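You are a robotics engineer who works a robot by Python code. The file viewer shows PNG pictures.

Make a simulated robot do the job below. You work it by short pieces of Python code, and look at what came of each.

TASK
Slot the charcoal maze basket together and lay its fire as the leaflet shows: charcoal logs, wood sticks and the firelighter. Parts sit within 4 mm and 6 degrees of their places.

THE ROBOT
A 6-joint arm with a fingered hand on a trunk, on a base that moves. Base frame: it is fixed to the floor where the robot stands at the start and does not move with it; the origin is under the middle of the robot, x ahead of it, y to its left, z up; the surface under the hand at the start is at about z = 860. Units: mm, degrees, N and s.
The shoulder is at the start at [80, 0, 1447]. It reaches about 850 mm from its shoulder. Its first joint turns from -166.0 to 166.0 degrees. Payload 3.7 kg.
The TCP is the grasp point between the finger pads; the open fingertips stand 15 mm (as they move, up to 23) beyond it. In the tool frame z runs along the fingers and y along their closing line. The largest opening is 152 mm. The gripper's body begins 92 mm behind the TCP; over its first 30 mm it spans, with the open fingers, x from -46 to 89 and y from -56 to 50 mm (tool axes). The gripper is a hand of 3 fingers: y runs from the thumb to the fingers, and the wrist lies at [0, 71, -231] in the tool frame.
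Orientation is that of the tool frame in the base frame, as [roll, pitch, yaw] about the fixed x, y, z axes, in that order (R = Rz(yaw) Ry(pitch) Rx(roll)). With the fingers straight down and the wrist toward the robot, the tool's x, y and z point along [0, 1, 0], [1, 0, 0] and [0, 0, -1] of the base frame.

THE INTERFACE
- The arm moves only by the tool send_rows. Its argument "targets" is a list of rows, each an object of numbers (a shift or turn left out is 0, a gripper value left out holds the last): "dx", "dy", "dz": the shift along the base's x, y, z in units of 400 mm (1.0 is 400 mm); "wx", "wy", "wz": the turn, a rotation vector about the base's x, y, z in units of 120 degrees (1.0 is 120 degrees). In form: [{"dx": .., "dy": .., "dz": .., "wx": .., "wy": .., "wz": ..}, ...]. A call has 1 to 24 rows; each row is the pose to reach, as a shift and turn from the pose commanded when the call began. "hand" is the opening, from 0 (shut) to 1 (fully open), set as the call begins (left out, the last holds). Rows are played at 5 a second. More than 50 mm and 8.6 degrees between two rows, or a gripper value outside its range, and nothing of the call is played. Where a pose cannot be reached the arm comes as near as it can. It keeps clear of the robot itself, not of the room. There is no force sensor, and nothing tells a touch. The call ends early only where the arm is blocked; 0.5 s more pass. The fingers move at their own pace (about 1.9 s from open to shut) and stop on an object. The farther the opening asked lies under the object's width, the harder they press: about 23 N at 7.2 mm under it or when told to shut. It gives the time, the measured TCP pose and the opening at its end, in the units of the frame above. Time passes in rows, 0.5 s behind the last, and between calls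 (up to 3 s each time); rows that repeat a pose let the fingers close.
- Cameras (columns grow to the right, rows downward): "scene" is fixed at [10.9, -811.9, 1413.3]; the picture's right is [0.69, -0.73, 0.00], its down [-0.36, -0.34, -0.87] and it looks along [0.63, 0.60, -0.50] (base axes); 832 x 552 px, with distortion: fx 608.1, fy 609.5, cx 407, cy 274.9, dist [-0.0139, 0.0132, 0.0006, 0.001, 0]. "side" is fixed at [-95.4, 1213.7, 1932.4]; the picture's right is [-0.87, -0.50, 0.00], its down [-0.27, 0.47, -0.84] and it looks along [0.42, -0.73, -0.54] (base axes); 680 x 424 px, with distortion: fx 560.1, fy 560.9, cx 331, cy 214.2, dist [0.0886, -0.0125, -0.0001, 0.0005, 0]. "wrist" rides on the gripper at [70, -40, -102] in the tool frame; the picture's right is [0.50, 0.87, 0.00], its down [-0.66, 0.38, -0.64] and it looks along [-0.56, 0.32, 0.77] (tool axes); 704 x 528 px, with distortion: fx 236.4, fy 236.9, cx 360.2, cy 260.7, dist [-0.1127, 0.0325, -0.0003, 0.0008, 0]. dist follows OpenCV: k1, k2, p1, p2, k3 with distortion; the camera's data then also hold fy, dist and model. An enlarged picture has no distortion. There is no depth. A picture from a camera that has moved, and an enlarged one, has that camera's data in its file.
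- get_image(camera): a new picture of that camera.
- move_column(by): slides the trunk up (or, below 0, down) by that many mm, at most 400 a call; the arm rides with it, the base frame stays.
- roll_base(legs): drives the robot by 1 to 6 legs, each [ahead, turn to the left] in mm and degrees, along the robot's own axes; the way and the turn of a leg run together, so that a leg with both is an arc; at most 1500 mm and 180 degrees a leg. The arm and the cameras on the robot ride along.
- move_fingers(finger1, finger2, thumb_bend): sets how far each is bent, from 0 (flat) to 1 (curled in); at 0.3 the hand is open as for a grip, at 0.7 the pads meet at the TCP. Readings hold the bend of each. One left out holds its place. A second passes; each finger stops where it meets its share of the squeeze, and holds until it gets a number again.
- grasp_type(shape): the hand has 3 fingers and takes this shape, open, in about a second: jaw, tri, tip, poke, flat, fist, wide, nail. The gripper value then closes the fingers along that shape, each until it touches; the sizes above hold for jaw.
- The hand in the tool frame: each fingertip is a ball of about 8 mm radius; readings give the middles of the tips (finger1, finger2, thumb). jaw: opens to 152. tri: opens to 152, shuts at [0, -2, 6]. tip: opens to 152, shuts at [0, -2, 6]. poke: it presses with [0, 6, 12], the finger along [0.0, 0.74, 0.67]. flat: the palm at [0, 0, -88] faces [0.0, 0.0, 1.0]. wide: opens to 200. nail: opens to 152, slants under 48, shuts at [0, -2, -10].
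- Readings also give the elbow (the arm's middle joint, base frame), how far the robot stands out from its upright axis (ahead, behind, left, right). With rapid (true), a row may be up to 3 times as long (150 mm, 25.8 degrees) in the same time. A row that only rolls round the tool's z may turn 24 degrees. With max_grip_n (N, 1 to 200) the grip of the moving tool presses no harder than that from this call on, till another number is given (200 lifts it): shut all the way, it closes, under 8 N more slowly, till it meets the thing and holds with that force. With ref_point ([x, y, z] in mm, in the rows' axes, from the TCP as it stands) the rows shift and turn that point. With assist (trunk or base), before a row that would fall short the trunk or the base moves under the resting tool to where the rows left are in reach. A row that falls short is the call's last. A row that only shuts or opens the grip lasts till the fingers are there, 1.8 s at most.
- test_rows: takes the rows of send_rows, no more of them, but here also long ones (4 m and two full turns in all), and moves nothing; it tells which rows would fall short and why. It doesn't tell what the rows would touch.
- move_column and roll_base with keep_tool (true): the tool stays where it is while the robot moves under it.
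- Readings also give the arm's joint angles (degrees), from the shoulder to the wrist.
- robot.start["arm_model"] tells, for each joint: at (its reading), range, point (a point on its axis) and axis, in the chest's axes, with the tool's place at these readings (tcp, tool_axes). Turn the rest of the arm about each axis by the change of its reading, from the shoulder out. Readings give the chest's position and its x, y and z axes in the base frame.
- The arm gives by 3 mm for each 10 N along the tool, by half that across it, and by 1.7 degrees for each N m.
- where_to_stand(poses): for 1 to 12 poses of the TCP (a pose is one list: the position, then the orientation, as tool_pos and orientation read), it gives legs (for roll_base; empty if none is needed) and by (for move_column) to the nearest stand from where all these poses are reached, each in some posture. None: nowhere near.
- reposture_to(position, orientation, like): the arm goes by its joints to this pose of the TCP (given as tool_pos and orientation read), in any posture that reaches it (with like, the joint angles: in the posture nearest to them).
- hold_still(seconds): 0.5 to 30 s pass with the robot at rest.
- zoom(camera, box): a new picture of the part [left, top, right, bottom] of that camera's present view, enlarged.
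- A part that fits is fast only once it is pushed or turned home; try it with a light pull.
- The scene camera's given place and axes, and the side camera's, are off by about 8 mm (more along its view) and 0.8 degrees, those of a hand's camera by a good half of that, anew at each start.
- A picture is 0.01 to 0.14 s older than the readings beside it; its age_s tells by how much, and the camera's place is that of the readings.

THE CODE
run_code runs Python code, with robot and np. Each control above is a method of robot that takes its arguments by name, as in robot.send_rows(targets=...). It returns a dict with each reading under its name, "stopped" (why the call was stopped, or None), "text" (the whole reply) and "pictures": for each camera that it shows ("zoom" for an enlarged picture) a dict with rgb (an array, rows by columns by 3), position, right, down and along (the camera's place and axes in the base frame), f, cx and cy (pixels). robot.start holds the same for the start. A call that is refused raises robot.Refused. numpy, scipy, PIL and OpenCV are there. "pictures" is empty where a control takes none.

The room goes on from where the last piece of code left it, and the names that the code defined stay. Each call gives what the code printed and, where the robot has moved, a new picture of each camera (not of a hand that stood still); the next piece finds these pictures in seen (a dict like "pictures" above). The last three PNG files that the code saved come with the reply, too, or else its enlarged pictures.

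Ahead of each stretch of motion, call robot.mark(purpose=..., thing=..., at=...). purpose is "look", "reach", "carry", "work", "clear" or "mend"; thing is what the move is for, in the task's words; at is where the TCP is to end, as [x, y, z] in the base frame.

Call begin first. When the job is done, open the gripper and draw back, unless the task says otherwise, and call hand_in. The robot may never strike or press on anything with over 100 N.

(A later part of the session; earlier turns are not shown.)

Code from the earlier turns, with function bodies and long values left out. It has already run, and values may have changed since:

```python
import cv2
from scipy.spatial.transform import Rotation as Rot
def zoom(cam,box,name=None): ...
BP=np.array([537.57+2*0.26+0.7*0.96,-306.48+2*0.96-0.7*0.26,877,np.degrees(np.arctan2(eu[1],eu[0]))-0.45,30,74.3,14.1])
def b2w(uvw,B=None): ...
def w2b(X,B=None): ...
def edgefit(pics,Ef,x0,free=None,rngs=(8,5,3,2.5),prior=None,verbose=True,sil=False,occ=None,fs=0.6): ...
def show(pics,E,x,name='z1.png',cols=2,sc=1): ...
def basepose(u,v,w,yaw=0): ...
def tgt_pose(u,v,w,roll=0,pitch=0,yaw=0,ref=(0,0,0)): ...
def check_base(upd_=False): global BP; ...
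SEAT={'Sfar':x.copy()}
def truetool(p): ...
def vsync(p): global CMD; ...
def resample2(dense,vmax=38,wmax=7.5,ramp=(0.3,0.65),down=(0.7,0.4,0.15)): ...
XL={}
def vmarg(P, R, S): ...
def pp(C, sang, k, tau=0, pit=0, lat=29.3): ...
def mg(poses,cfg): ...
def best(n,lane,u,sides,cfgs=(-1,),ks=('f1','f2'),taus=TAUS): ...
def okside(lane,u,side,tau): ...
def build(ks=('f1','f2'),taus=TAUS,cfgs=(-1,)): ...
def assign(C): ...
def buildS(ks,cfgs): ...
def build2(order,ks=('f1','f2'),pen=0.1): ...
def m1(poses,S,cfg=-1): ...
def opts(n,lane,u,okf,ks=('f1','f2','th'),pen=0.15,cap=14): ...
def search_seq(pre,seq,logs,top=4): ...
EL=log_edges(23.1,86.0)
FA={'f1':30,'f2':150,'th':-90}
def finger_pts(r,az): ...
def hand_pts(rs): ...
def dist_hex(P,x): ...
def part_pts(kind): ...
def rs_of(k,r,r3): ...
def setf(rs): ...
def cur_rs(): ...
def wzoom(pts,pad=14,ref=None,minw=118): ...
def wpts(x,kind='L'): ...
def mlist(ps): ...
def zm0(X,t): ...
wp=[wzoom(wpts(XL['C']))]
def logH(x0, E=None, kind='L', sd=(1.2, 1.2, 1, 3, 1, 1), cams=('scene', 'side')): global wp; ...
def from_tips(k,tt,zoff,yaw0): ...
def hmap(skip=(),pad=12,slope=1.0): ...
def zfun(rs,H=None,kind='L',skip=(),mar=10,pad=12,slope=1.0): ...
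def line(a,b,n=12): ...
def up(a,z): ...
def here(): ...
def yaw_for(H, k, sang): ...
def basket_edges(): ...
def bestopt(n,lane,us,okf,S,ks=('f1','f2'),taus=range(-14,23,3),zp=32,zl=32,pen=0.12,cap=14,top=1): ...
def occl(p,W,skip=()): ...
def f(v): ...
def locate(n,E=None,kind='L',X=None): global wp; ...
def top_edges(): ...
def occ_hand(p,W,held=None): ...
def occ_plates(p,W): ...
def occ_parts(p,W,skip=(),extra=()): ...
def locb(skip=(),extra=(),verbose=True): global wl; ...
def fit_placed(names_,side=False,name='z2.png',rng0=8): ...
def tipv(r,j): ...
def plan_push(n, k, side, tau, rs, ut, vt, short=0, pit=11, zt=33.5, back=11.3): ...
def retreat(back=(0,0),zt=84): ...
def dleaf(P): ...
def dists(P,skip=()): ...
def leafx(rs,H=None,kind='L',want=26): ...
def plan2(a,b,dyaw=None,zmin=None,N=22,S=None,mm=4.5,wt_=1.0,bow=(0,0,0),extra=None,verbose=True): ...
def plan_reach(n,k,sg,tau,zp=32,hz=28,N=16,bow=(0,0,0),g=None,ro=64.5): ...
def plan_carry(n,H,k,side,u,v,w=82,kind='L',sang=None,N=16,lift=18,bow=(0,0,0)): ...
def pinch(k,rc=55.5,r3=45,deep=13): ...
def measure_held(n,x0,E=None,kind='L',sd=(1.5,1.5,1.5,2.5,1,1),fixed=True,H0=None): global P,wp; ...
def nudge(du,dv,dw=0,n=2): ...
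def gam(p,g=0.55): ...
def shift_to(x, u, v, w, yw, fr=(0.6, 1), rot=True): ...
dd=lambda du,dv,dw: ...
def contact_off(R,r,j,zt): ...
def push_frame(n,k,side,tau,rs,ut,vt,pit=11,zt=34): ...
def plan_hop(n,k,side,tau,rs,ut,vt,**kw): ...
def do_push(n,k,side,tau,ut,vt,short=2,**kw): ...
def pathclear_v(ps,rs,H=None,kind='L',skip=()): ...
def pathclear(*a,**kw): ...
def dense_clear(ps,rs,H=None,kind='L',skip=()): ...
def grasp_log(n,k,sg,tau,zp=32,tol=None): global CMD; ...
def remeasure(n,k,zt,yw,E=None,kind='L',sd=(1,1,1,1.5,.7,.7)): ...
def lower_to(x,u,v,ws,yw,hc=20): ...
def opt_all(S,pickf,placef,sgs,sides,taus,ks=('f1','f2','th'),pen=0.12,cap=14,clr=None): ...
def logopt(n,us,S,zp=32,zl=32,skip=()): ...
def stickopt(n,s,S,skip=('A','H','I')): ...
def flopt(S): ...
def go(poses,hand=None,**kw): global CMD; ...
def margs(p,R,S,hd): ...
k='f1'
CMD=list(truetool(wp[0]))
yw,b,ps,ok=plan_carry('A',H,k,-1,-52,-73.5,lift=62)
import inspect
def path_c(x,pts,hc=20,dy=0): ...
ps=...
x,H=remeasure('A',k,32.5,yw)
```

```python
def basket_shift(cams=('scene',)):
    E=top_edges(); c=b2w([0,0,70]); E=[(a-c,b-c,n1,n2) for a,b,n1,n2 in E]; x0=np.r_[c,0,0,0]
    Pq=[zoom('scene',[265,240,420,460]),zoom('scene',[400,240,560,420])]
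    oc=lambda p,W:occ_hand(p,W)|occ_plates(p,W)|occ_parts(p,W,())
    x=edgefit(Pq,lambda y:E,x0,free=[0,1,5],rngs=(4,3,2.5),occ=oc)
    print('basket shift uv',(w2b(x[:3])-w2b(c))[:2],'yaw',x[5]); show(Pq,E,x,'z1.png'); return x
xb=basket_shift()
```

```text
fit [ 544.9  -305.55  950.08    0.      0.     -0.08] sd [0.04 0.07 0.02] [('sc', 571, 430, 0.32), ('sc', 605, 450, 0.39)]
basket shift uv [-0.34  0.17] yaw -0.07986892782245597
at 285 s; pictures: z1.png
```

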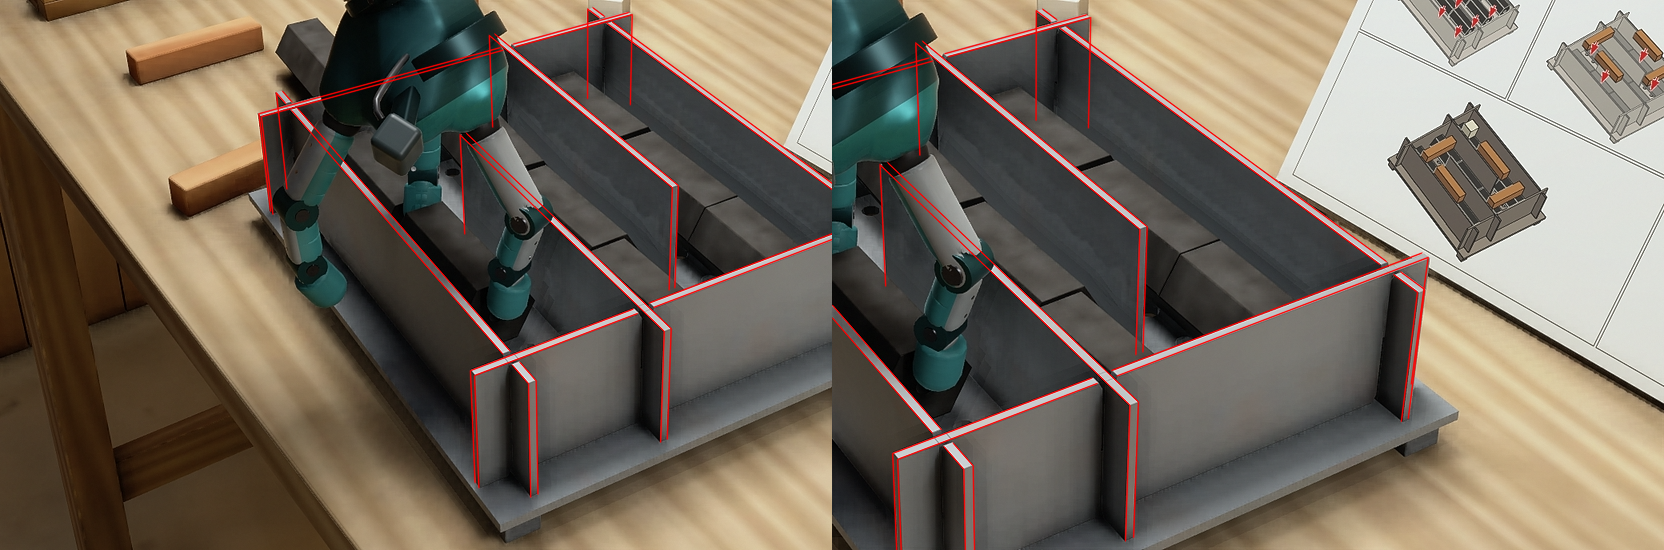

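```python
x=XL['A']
ps=path_c(x,[(-14,-75.2,4.3),(-26,-74.8,4.3),(-42,-74.4,4),(-56,-74.2,3.7),(-62,-74.2,3.5)])
print(pathclear(ps,cur_rs(),skip=('A','I')),mlist(ps))
robot.mark(purpose='carry',thing='charcoal log',at=[float(v) for v in ps[-1][0]])
go(ps)
XL['I']=basepose(92,-74.5,0,XL['I'][5]-BP[3])
x=tgt_pose(-62,-74.2,3.5,yaw=yw); XL['A']=x
x,H=remeasure('A',k,33,yw); XL['A']=x
fit_placed(['I'],side=True)
```

```text
D180:16 D180:16 D180:15 Em:13 Em:7 [16, 18, 20, 18, 17]
t 286.3 stopped None pos [ 432.2 -334.8  924.2] err [-0.29  2.47 -0.63] rot err [ 0.22 -0.09  0.4 ] w 75.6 tips [[40.6, 21.8, 7.1], [-46.7, 27.6, 7.4], [0.0, -58.0, 5.4]] q [29.5, -4.6, 0.0, 107.3, -18.9, -69.6, -154.8] chest [194.0, -29.7, 1478.2]
fit [ 455.99 -344.64  882.48   -0.8    -0.11  254.02] sd [0.34 0.15 0.25 0.35 0.21 0.12] [('wr', 169, 87, 0.29)]
scene says [-0.44  0.3 ]
rel [ -62.53  -74.43    2.39   -0.8    -0.11 -179.89] centre [-62.49 -74.15  22.39] dc [ 1.1 -1.   0.4  0.   0.3  0.1] true-CMD [-0.56  2.27 -0.41] tips in part [[-2.1, -72.8, 37.3], [-49.3, 0.7, 32.9], [48.2, 1.2, 34.1]]
fit [ 498.54 -195.15  880.08    0.      0.     74.41] sd [0.04 0.07 0.08] [('sc', 134, 10, 2.12), ('si', 88, 8, 0.99), ('wr', 150, 107, 0.26)]
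I [ 92.89 -74.97   0.5 ]
at 286 s; pictures: scene, wrist, side, z1.png, z2.png
```

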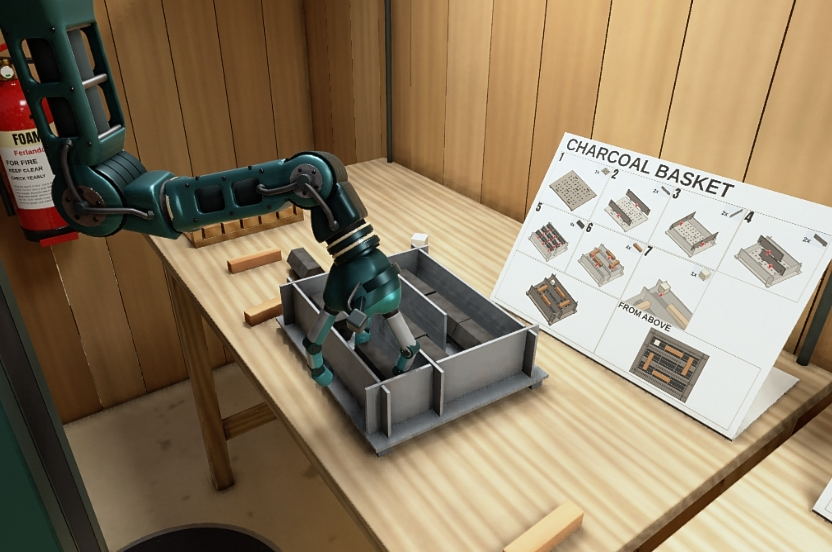

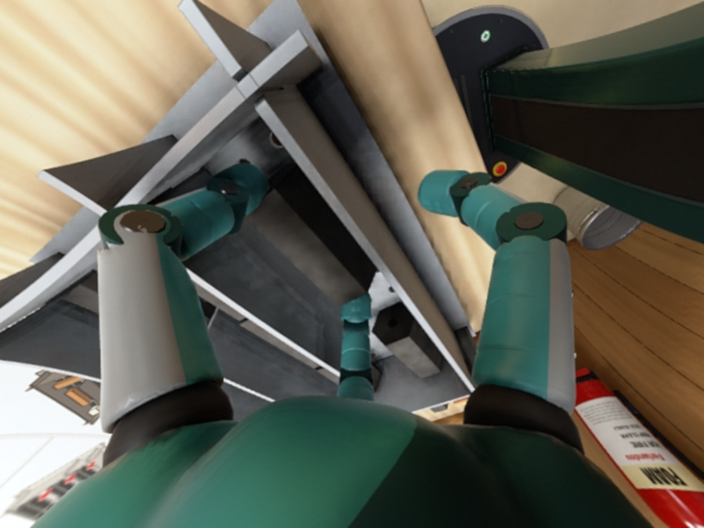

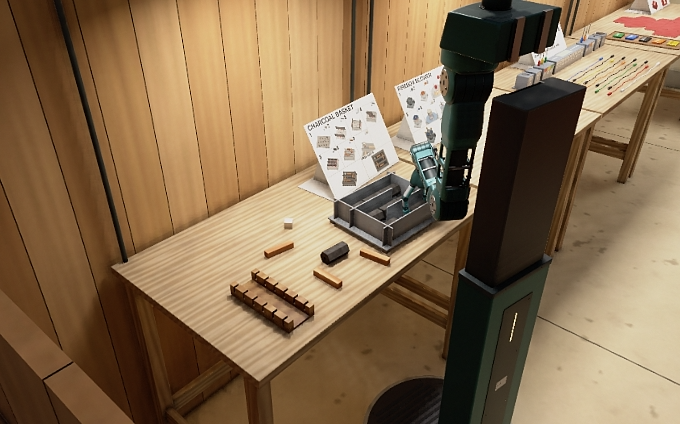

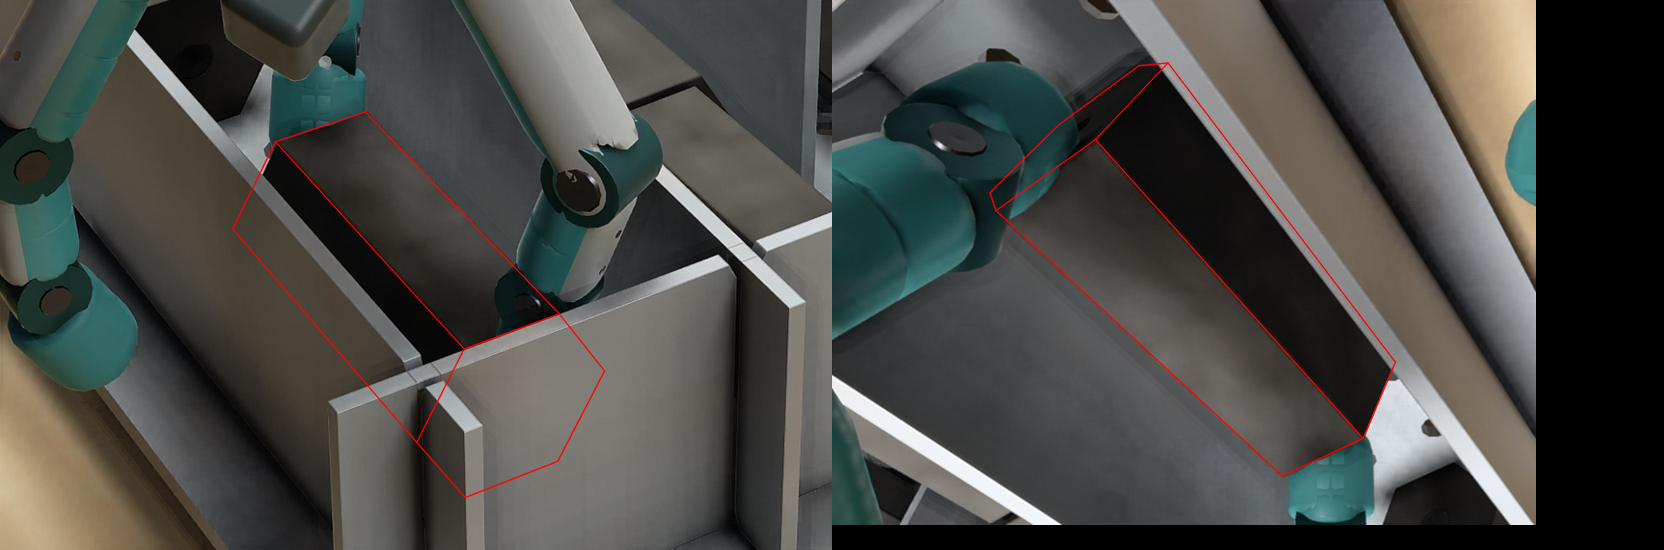

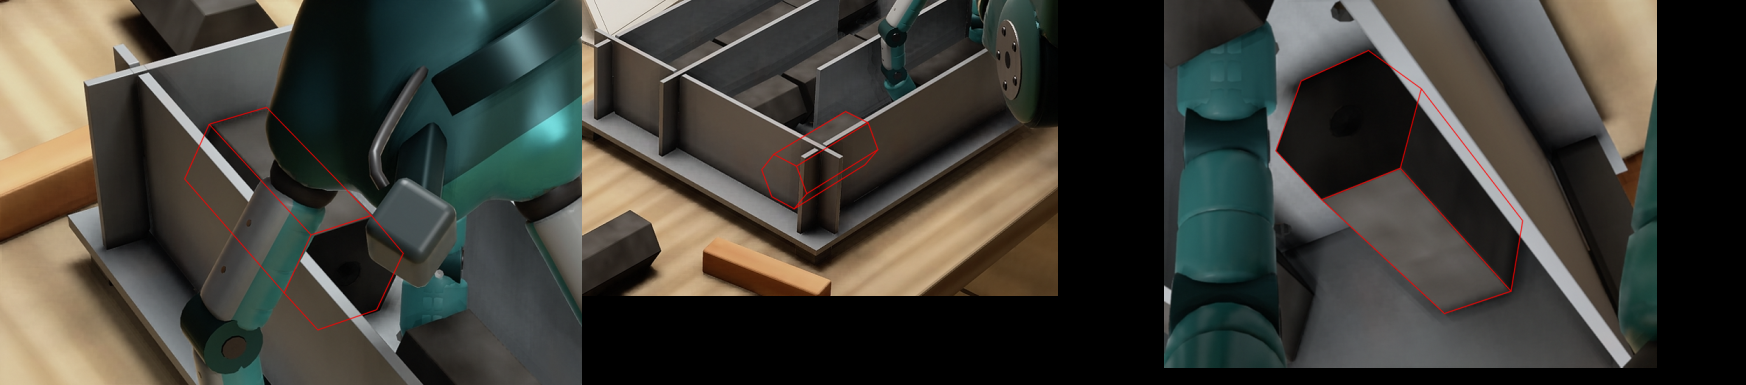

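```python
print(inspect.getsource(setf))
shift_to(x,-62.5,-74.6,0.2,yw,fr=(1,))
rs=cur_rs(); print(rs)
robot.mark(purpose='clear',thing='charcoal log',at=[float(v) for v in here()[0]])
setf(f2=rs['f2']+4.5,th=rs['th']+4.0)
XL['A']=basepose(-62.5,-74.3,0,180)
fit_placed(['A']); print(cur_rs())
```

```text
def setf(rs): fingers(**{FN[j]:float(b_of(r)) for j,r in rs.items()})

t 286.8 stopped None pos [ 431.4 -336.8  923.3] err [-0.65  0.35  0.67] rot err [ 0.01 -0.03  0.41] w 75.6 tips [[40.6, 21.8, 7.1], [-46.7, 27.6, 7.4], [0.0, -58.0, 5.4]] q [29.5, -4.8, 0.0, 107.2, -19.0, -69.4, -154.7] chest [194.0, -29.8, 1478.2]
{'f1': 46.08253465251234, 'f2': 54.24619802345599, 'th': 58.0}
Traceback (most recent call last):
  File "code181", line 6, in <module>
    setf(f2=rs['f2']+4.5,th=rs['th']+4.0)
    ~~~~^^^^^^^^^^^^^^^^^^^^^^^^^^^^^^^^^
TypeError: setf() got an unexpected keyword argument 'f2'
at 287 s; pictures: scene, wrist, side
```

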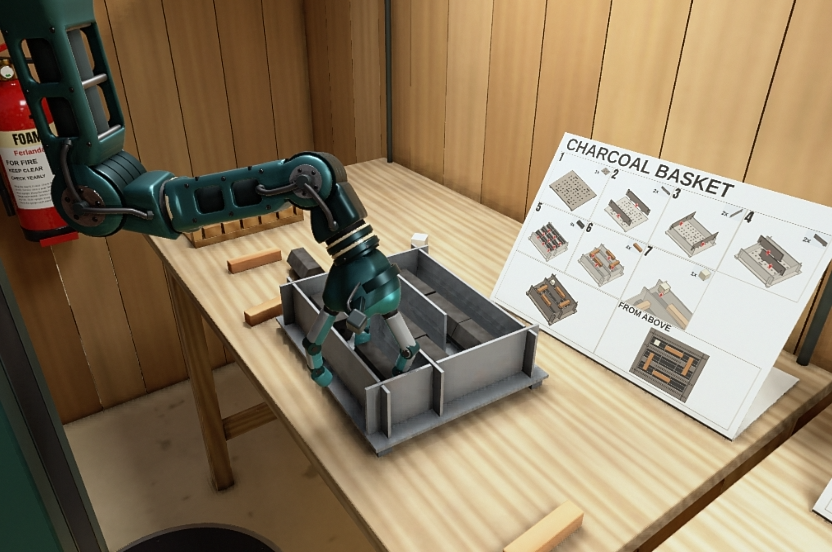

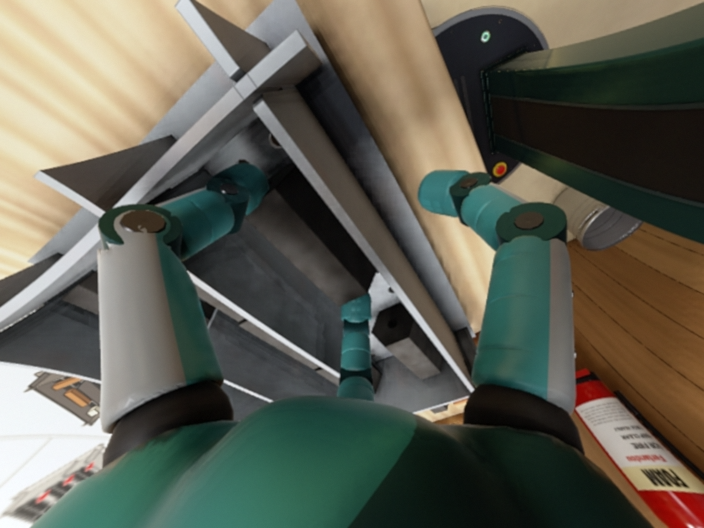

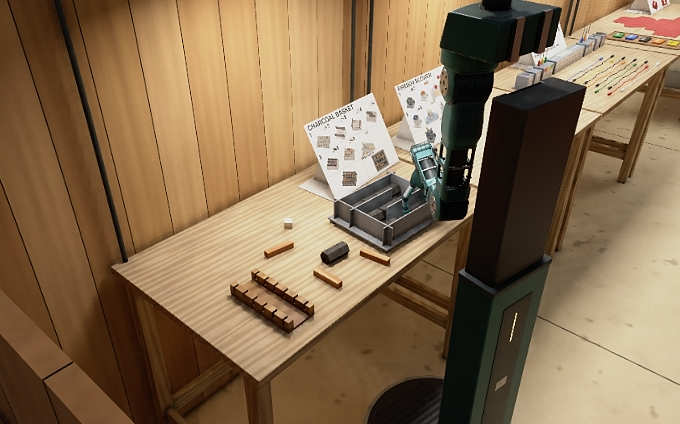

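```python
x,H=remeasure('A',k,33,yw); XL['A']=x; vsync(wp[0])
for d in (3,4,5):
    r2=dict(rs); r2['f2']+=d; r2['th']+=4; print(d,pathclear([here()],r2,skip=('A',)))
```

```text
fit [ 454.74 -344.83  882.43   -1.39   -0.77  253.76] sd [0.33 0.12 0.25 0.37 0.16 0.1 ] [('wr', 170, 86, 0.22)]
scene says [-0.49  0.14]
rel [-63.06 -75.57   2.34  -1.39  -0.77 179.85] centre [-62.8  -75.09  22.34] dc [-0.5 -0.1 -0.1  0.   0.3 -0. ] true-CMD [-0.53  2.37  1.25] tips in part [[-2.0, -72.5, 36.2], [-49.6, 0.9, 32.9], [47.9, 1.8, 33.2]]
3 Em:7
4 Em:7
5 Em:7
at 287 s; pictures: z1.png
```

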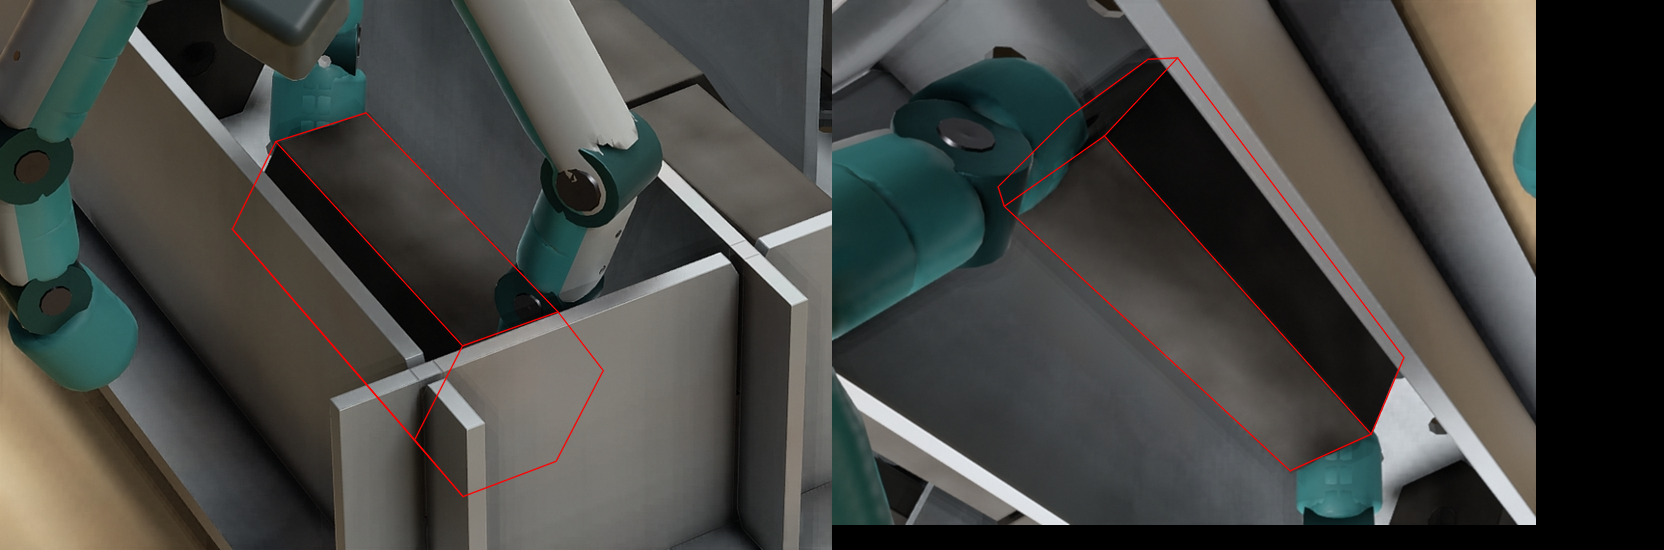

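```python
robot.mark(purpose='carry',thing='charcoal log',at=[float(v) for v in here()[0]-[0,0,2.3]])
nudge(0,0.3,-2.3,n=1)
robot.mark(purpose='clear',thing='charcoal log',at=[float(v) for v in here()[0]])
setf({'f2':rs['f2']+4.5,'th':rs['th']+4.0})
XL['A']=basepose(-62.8,-74.5,0,180)
fit_placed(['A']); print(cur_rs())
```

```text
t 287.3 stopped None pos [ 432.7 -336.6  921.7] err [ 0.89 -1.74  0.11] rot err [-0.02 -0.31 -0.02] w 75.6 tips [[40.6, 21.8, 7.1], [-46.7, 27.6, 7.4], [0.0, -58.0, 5.4]] q [29.5, -4.7, 0.0, 106.6, -18.9, -69.0, -154.6] chest [193.8, -29.4, 1478.2]
t 288.5 stopped None pos [ 432.6 -336.   920.4] err [ 0.79 -1.14 -1.19] rot err [-0.02 -0.31 -0.22] w 80.0 tips [[40.6, 21.8, 7.1], [-52.7, 30.4, 5.7], [-0.2, -62.7, 7.2]] q [29.6, -4.7, 0.0, 106.4, -18.9, -68.7, -154.6] chest [193.9, -29.6, 1478.2]
[0.5, 0.43, 0.43] [46.1, 60.8, 62.7]
fit [ 456.97 -346.12  880.08    0.      0.    254.8 ] sd [0.04 0.05 0.08] [('sc', 153, 33, 0.91), ('wr', 169, 87, 0.33)]
A [ -63.69  -73.07 -179.11]
{'f1': 46.08253465251234, 'f2': 60.83954306205792, 'th': 62.700318978454966}
at 288 s; pictures: scene, wrist, side, z2.png
```

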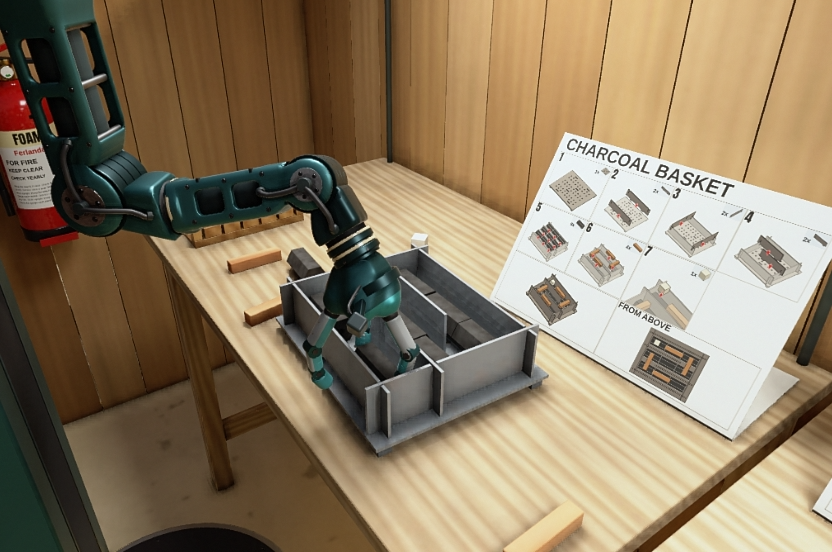

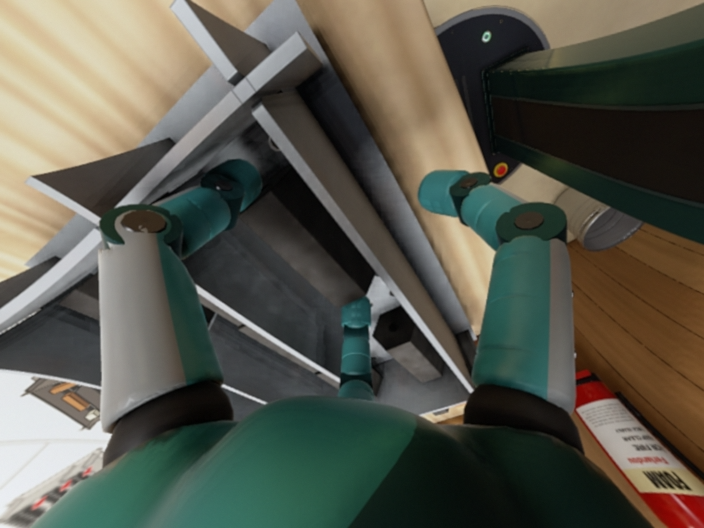

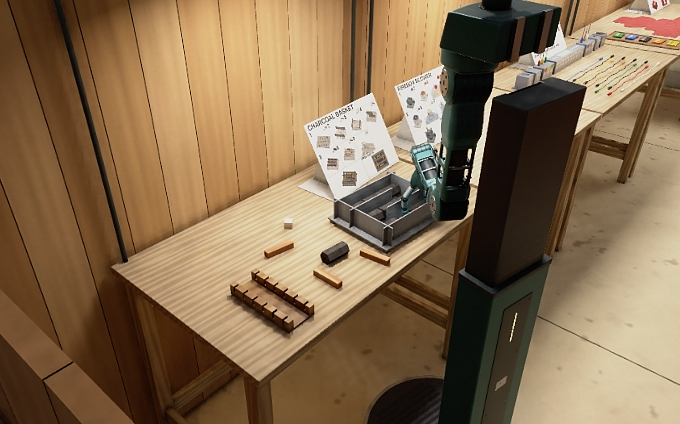

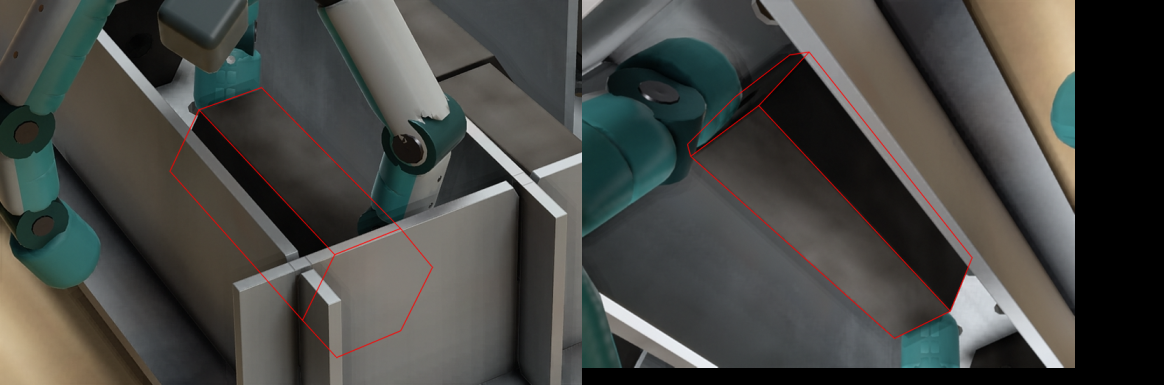

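```python
vsync(wl[0]); a=here()
for side in (1,-1):
    R=pp([0,0,0],BP[3]-90*side,k,4)[1]; print(side,np.degrees(Rot.from_matrix(R@a[1].T).magnitude()))
side=-1; rs=cur_rs()
ps,ok=plan_hop('A',k,side,4,rs,-89.5,-74.08); print(ok)
```

```text
1 178.9293957429476
-1 1.1136045271747164
th 10 [16, 15, 17, 18, 16, 15, 14, 14, 14, 14, 18]
A:2 A:2 A:6 A:6 A:5 A:5 A:10 A:12 A:8 A:6 | I:6 I:6
True
at 288 s; pictures: none, as the robot has not moved
```

```python
rs={'f1':63,'f2':63,'th':63}
ps,ok=plan_hop('A',k,side,4,rs,-89.5,-74.08); print(ok)
if ok:
    robot.mark(purpose='reach',thing='charcoal log',at=[float(v) for v in ps[-1][0]])
    go(ps,hand=(63-8)/76); fit_placed(['A']); print(cur_rs())
    Pf,Ld,j=push_frame('A',k,side,4,cur_rs(),-89.5,-74.08); tt=truetool(wl[0]); print(Ld,w2b(tt[0])-w2b(Pf(-6)[0]))
```

```text
th 10 [16, 15, 17, 18, 16, 15, 14, 14, 14, 14, 18]
A:2 A:3 A:6 A:6 A:5 A:5 A:10 A:12 A:8 A:6 | I:7 I:7
True
t 290.9 stopped None pos [ 459.9 -229.3  931.5] err [ 0.05 -0.95 -1.03] rot err [-0.1  -0.06 -0.49] w 108.9 tips [[53.8, 31.1, 7.5], [-54.6, 32.0, 6.5], [0.0, -63.3, 5.7]] q [17.2, -10.7, 0.0, 116.2, -15.2, -81.1, -143.8] chest [194.0, -29.5, 1478.2]
fit [ 456.91 -346.78  880.08    0.      0.    254.63] sd [0.05 0.11 0.1 ] [('sc', 153, 55, 0.13), ('wr', 61, 35, 0.42)]
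A [ -64.34  -72.95 -179.28]
{'f1': 62.14217569412902, 'f2': 63.28633343779682, 'th': 63.3}
25.157267711506222 [ 1.02 -0.14 -1.41]
at 291 s; pictures: scene, wrist, side, z2.png
```

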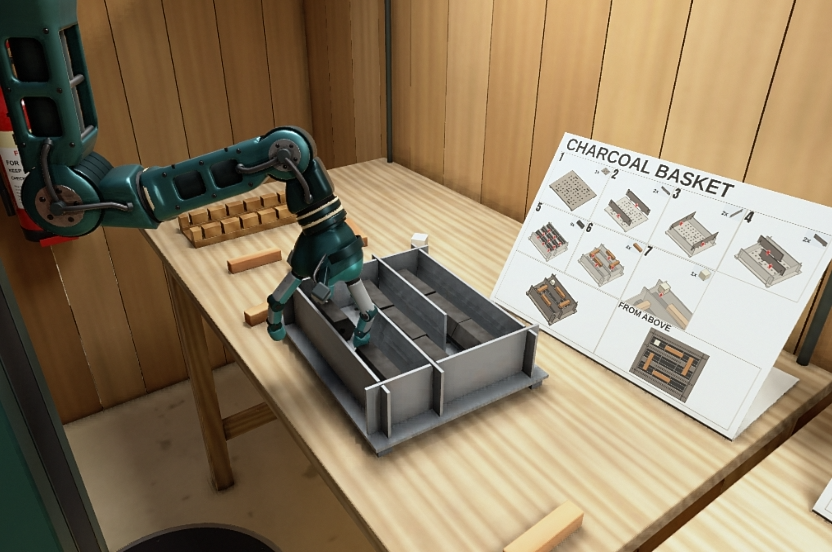

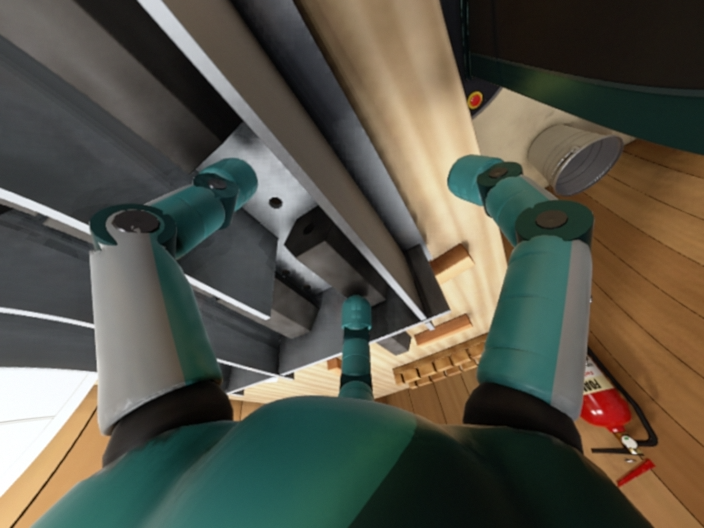

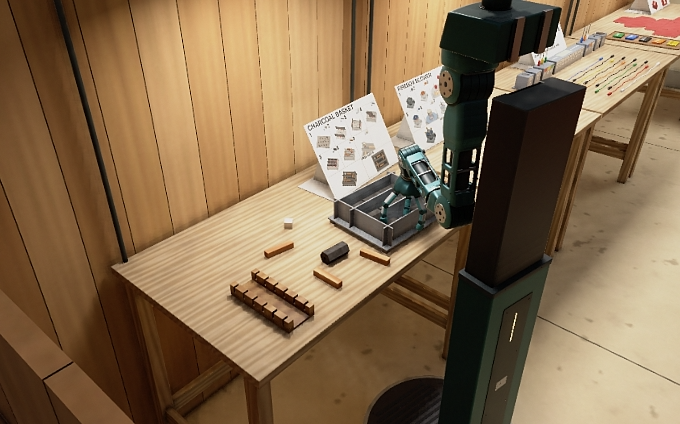

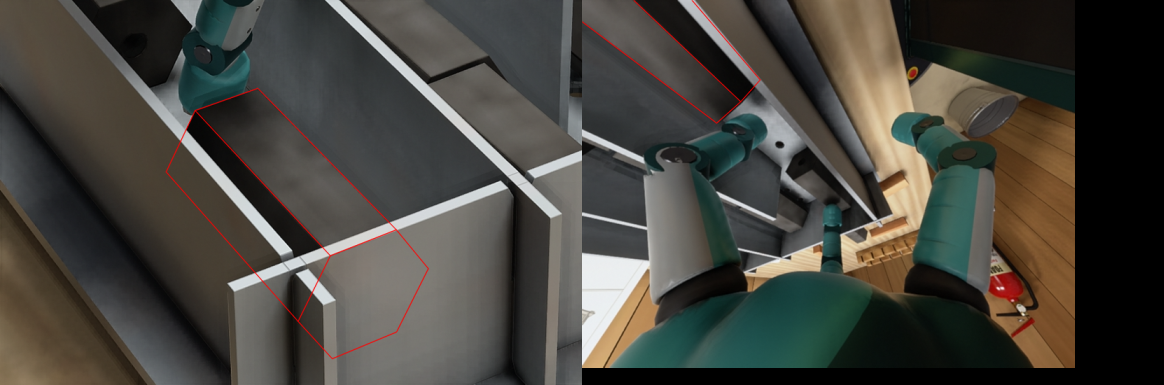

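```python
do_push('A',k,side,4,-89.5,-74.08,short=0.5)
fit_placed(['I'],side=True,name='z3.png')
```

```text
t 292.4 stopped None pos [ 450.7 -261.6  934.5] err [ 0.63 -3.72  1.91] rot err [-0.05 -0.25  0.01] w 108.9 tips [[53.8, 31.1, 7.5], [-54.6, 32.0, 6.5], [0.0, -63.3, 5.7]] q [24.2, -8.1, 0.0, 114.2, -11.8, -80.0, -151.1] chest [194.0, -29.4, 1478.2]
fit [ 449.48 -369.81  880.08    0.      0.    253.74] sd [0.08 0.16 0.17] [('sc', 160, 39, 0.26), ('wr', 68, 37, 0.15)]
A [-88.52 -73.7  179.83]
fit [ 498.7  -196.29  880.08    0.      0.     74.33] sd [0.05 0.07 0.07] [('sc', 134, 56, 0.47), ('si', 88, 7, 0.35), ('wr', 162, 89, 0.41)]
I [ 91.84 -74.5    0.42]
at 292 s; pictures: scene, wrist, side, z2.png, z3.png
```

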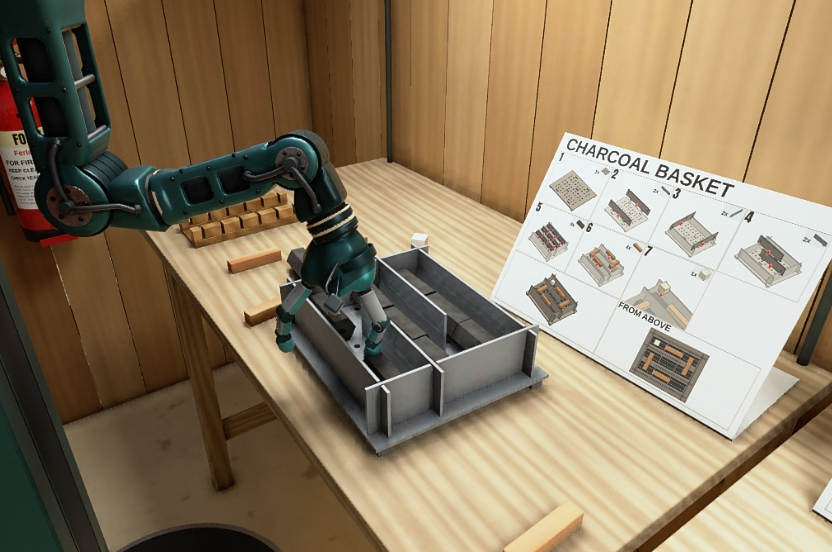

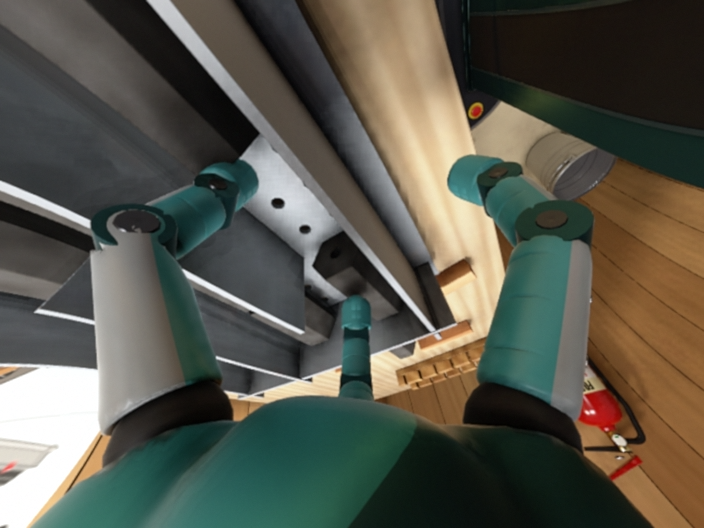

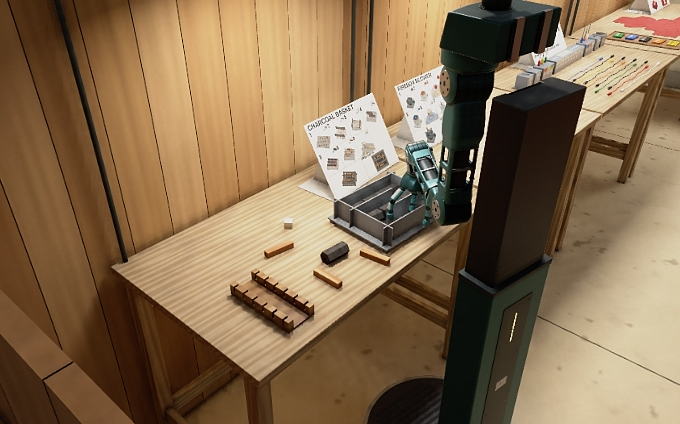

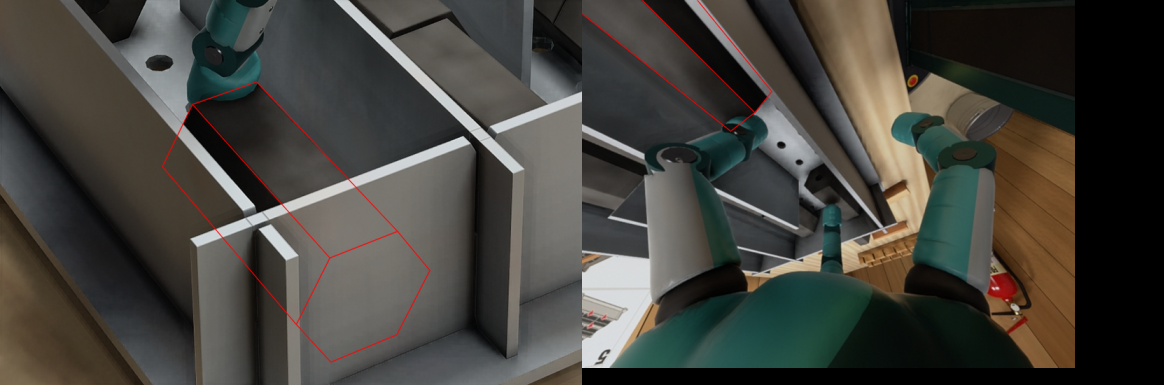

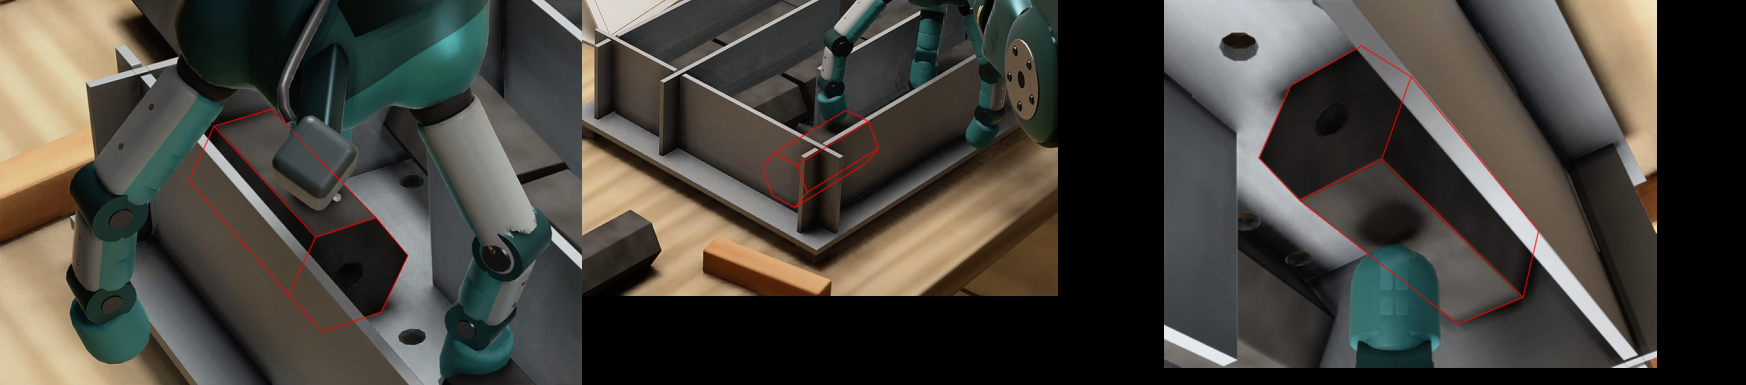

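```python
import os,glob
print([f for f in sorted(glob.glob('*.png')) if not f[0].isdigit()][:80])
p=zoom('scene',[615,318,720,410]); from PIL import Image; Image.fromarray(p['rgb']).save('lf.png'); print(p['rgb'].shape)
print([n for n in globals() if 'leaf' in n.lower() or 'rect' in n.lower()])
```

```text
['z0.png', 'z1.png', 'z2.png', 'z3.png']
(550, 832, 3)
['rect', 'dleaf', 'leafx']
at 292 s; pictures: lf.png
```

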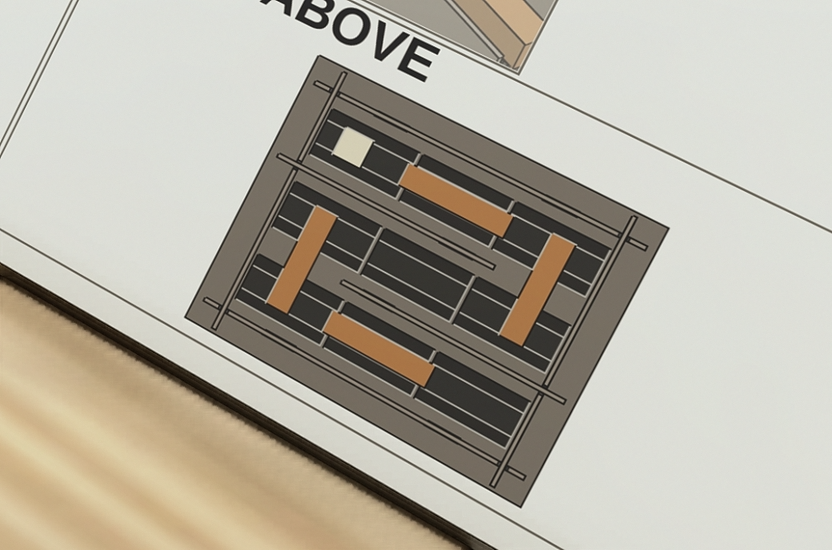

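```python
p=zoom('scene',[628,324,712,406]); im=p['rgb']; g=cv2.cvtColor(im,cv2.COLOR_RGB2GRAY).astype(float)
m=(g<150).astype(np.uint8); m=cv2.morphologyEx(m,cv2.MORPH_CLOSE,np.ones((7,7),np.uint8))
cs,_=cv2.findContours(m,cv2.RETR_EXTERNAL,cv2.CHAIN_APPROX_NONE); c=max(cs,key=cv2.contourArea); q=cv2.approxPolyDP(c,8,True)[:,0]; print(q)
c=c[:,0].astype(float); Ls=[]
for i in range(4):
    a_,b_=q[i].astype(float),q[(i+1)%4].astype(float); d=(b_-a_)/np.linalg.norm(b_-a_); nn=np.array([-d[1],d[0]]); t=(c-a_)@d; s=c[(abs((c-a_)@nn)<4)&(t>10)&(t<np.linalg.norm(b_-a_)-10)]
    mu=s.mean(0); nn=np.linalg.svd(s-mu)[2][1]; Ls.append(np.r_[nn,-nn@mu])
Q=np.array([(lambda z:z[:2]/z[2])(np.cross(Ls[i-1],Ls[i])) for i in range(4)]); print(Q)
i0=np.argmin(Q[:,1]); Q=np.roll(Q,-i0,0)
if Q[1,0]<Q[0,0]: Q=Q[[0,3,2,1]]
print({k_:np.round(v,2) for k_,v in SEAT.items()})
Hh=cv2.getPerspectiveTransform(Q.astype(np.float32),np.float32([[50,50],[1370,50],[1370,1162],[50,1162]]))
RI=cv2.warpPerspective(im,Hh,(1420,1212),flags=cv2.INTER_CUBIC); Image.fromarray(RI).save('lf.png')
```

```text
[[288  22]
 [139 316]
 [516 529]
 [682 215]]
[[289.09  20.35]
 [138.69 315.45]
 [515.76 529.32]
 [682.35 215.22]]
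{'Sfar': array([ 651.8 , -335.76,  879.83,   -0.1 ,   -0.05,   73.61]), 'Snear': array([ 437.97, -273.79,  879.83,    0.09,   -0.04,   73.73]), 'Em': array([ 505.87, -436.05,  880.  ,    0.47,   -0.06,  -16.25]), 'Ep': array([ 582.72, -173.74,  879.97,   -0.09,    0.01,  163.81]), 'D0': array([ 580.18, -315.13,  880.02,   -0.25,   -0.02,   73.9 ]), 'D180': array([ 508.71, -295.08,  879.91,    0.08,   -0.05, -106.12])}
at 292 s; pictures: lf.png
```

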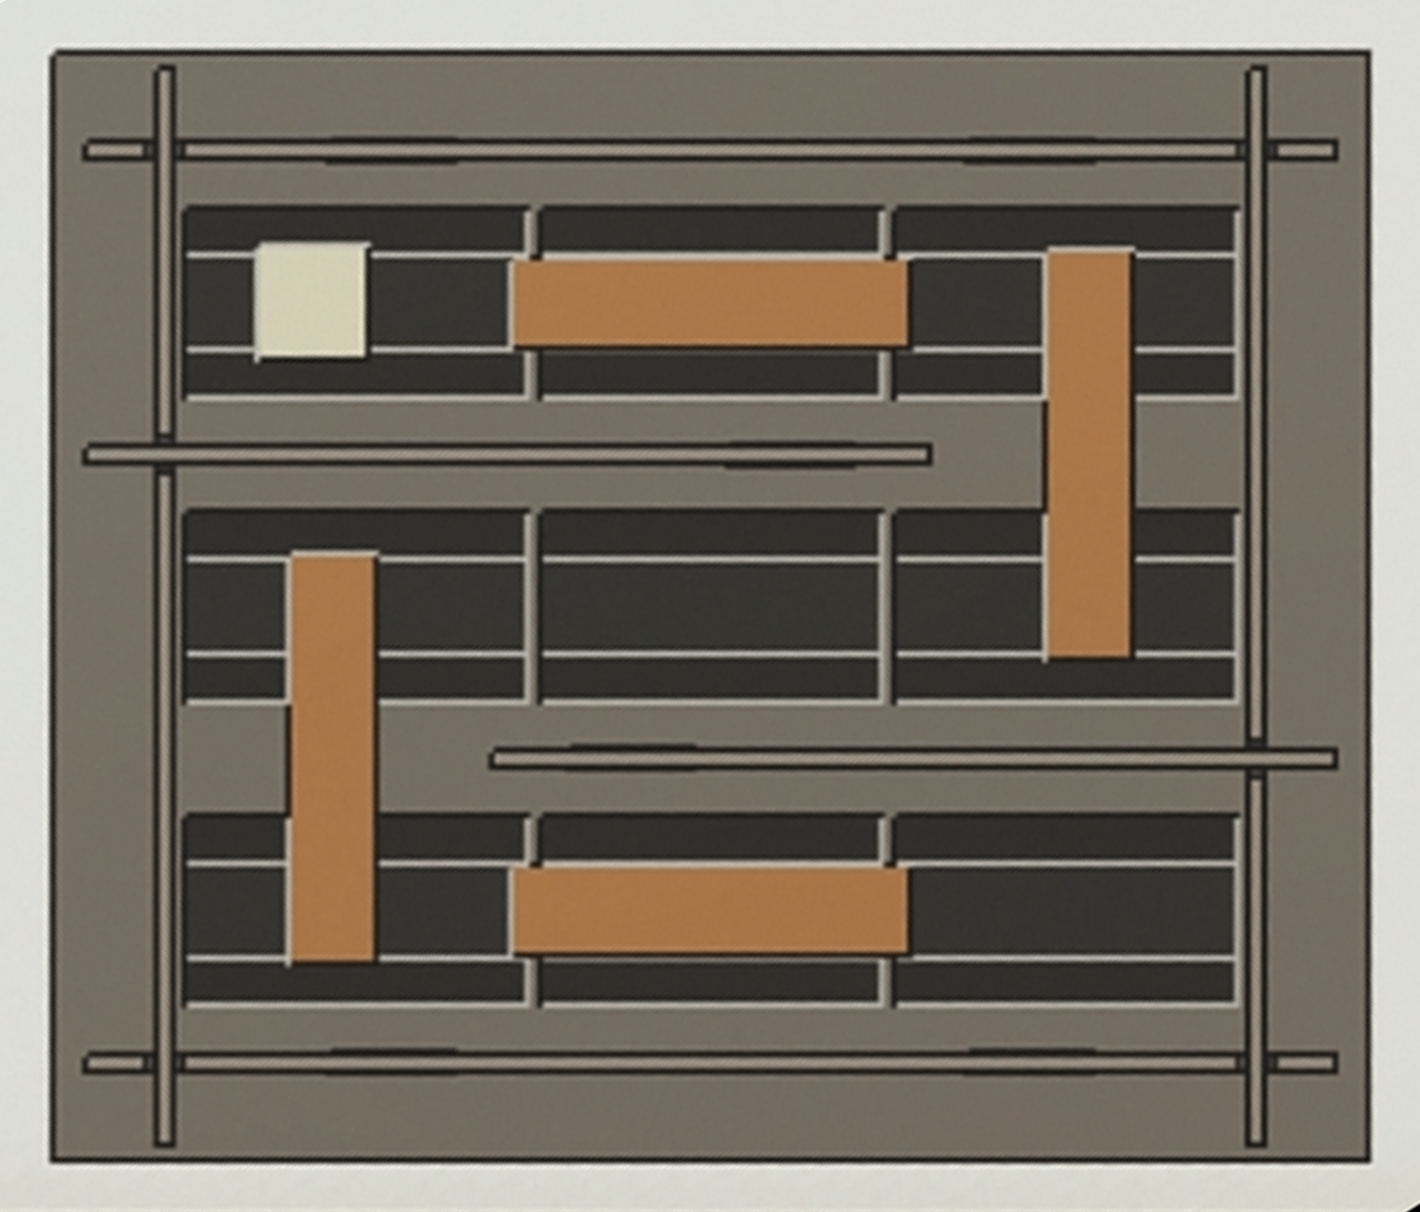

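```python
vsync(wl[0])
def from_pose(p,fn):
    global CMD
    old=CMD; CMD=[p[0].copy(),p[1].copy()]
    try: return fn()
    finally: CMD=old
for tau in (-10,-8,-6,-4,-2,0,2):
    g=pp(XL['H'][:3]+[0,0,36.5],XL['H'][5]-90,'f1',tau); pl=[pp(b2w([0,-74.08,z]),BP[3]+90,'f1',tau) for z in (48,118)]
    print(tau,mlist([g,up(g,30)]+pl),pathclear([g],rs_of('f1',64.5,64.5),skip=('H',)),pathclear(pl[:1],rs_of('f1',56,45),skip=('H',)))
```

```text
-10 [17, 12, 7, 9] tabl:11 A:-1
-8 [16, 11, 8, 10] tabl:15 A:-1
-6 [15, 10, 9, 12] tabl:18 A:-1
-4 [14, 9, 10, 13] tabl:21 A:-1
-2 [13, 9, 11, 14] tabl:25 A:-1
0 [13, 8, 12, 15] tabl:28 A:0
2 [12, 7, 13, 16] tabl:28 A:0
at 292 s; pictures: none, as the robot has not moved
```

```python
k='f1'; tau=-5; zp=36.5
a=here(); rs=cur_rs(); zl=min(w2b(a[0]+a[1]@tipv(rs[q],q))[2] for q in FA); d=b2w([4,0,0])-b2w([0,0,0])
p1=(a[0]+d+[0,0,3],a[1]); p2=(a[0]+d+[0,0,84-zl],a[1])
g=pp(XL['H'][:3]+[0,0,zp],XL['H'][5]-90,k,tau); hov=up(g,28); rs2=rs_of(k,64.5,64.5)
D=line(a,p1)[:-1]+line(p1,p2)[:-1]+plan2(p2,hov,zmin=zfun(rs2,mar=12),N=14,extra=leafx(rs2)); ps=resample2(D,ramp=(0.15,0.5,0.8))
ml=mlist(ps+[g]); pc=' '.join(dense_clear(ps+[g],rs2)); print(len(ps),ml); print(pc); print([w2b(p[0]).round(0).tolist() for p in ps])
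```

```text
plan dyaw -2 max tilt 11.6 min margin 10.5 len 290 nfev 8 cost 1.7
13 [17, 18, 19, 15, 12, 12, 14, 12, 11, 10, 10, 10, 10, 15]
A:0 A:4 A:17 D180:24 D180:23 D180:24 D180:30 Ep:15 Ep:13 Ep:29 H:27 H:21 H:20 H:6
[[22.0, -103.0, 56.0], [22.0, -103.0, 74.0], [22.0, -103.0, 102.0], [56.0, -98.0, 107.0], [90.0, -92.0, 110.0], [125.0, -86.0, 111.0], [160.0, -81.0, 109.0], [194.0, -75.0, 102.0], [226.0, -70.0, 89.0], [256.0, -65.0, 71.0], [277.0, -61.0, 58.0], [288.0, -59.0, 51.0], [293.0, -59.0, 48.0]]
at 292 s; pictures: none, as the robot has not moved
```

```python
robot.mark(purpose='reach',thing='charcoal log',at=[float(v) for v in g[0]])
go(ps,hand=(64.5-8)/76)
x,H=grasp_log('H',k,-90,tau,zp,tol=(-1.5,1.2))
```

```text
t 295.4 stopped None pos [570.9  -7.5 929.8] err [1.26 0.38 1.79] rot err [0.23 0.39 0.27] w 112.3 tips [[56.5, 32.3, 6.5], [-55.7, 32.0, 5.5], [0.4, -64.6, 6.3]] q [-47.6, 0.2, 0.0, 101.9, -43.5, -104.3, -86.4] chest [194.2, -29.5, 1478.2]
fit [599.65 -18.87 859.29   0.34   0.01 252.24] sd [0.22 0.08 0.25 0.37 0.07 0.08] [('wr', 159, 121, 0.26)]
seen-known [ 1.74 -1.84 -0.8   0.34  0.01  0.19] true-CMD [0.56 1.66 2.5 ]
t 296.4 stopped None pos [569.7 -10.2 898.9] err [-0.57 -2.02 -1.17] rot err [-0.02  0.13 -0.44] w 112.3 tips [[56.5, 32.3, 6.5], [-55.7, 32.0, 5.5], [0.4, -64.6, 6.3]] q [-47.5, -0.2, 0.0, 95.6, -43.0, -99.6, -81.3] chest [194.0, -29.3, 1478.2]
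fit [599.3  -17.62 858.85  -0.61   0.06 252.17] sd [0.2  0.07 0.18 0.22 0.09 0.08] [('wr', 163, 136, 0.17)]
seen-known [ 1.4  -0.59 -1.24 -0.61  0.06 -0.07] true-CMD [-0.62 -0.58  0.53]
height error [-0.62 -0.58  0.53]
t 297.4 stopped None pos [569.7 -10.3 898.9] err [-0.57 -2.12 -1.17] rot err [-0.    0.03 -0.34] w 75.9 tips [[40.1, 22.9, 6.0], [-47.0, 26.8, 6.7], [-0.3, -57.9, 6.0]] q [-47.5, -0.2, 0.0, 95.6, -42.9, -99.5, -81.3] chest [193.9, -29.6, 1478.2]
[0.5, 0.46, 0.45] [46.2, 54.1, 57.9]
fit [596.15 -19.64 859.78  -0.79   0.56 254.24] sd [0.17 0.1  0.13 0.2  0.14 0.11] [('wr', 172, 138, 0.24)]
tips in log [[-4.9, -72.8, 28.5], [-48.8, 2.3, 34.7], [47.9, 0.0, 36.8]] moved [-1.76 -2.61 -0.3  -0.79  0.56  1.99]
at 297 s; pictures: scene, wrist, side, z2.png
```

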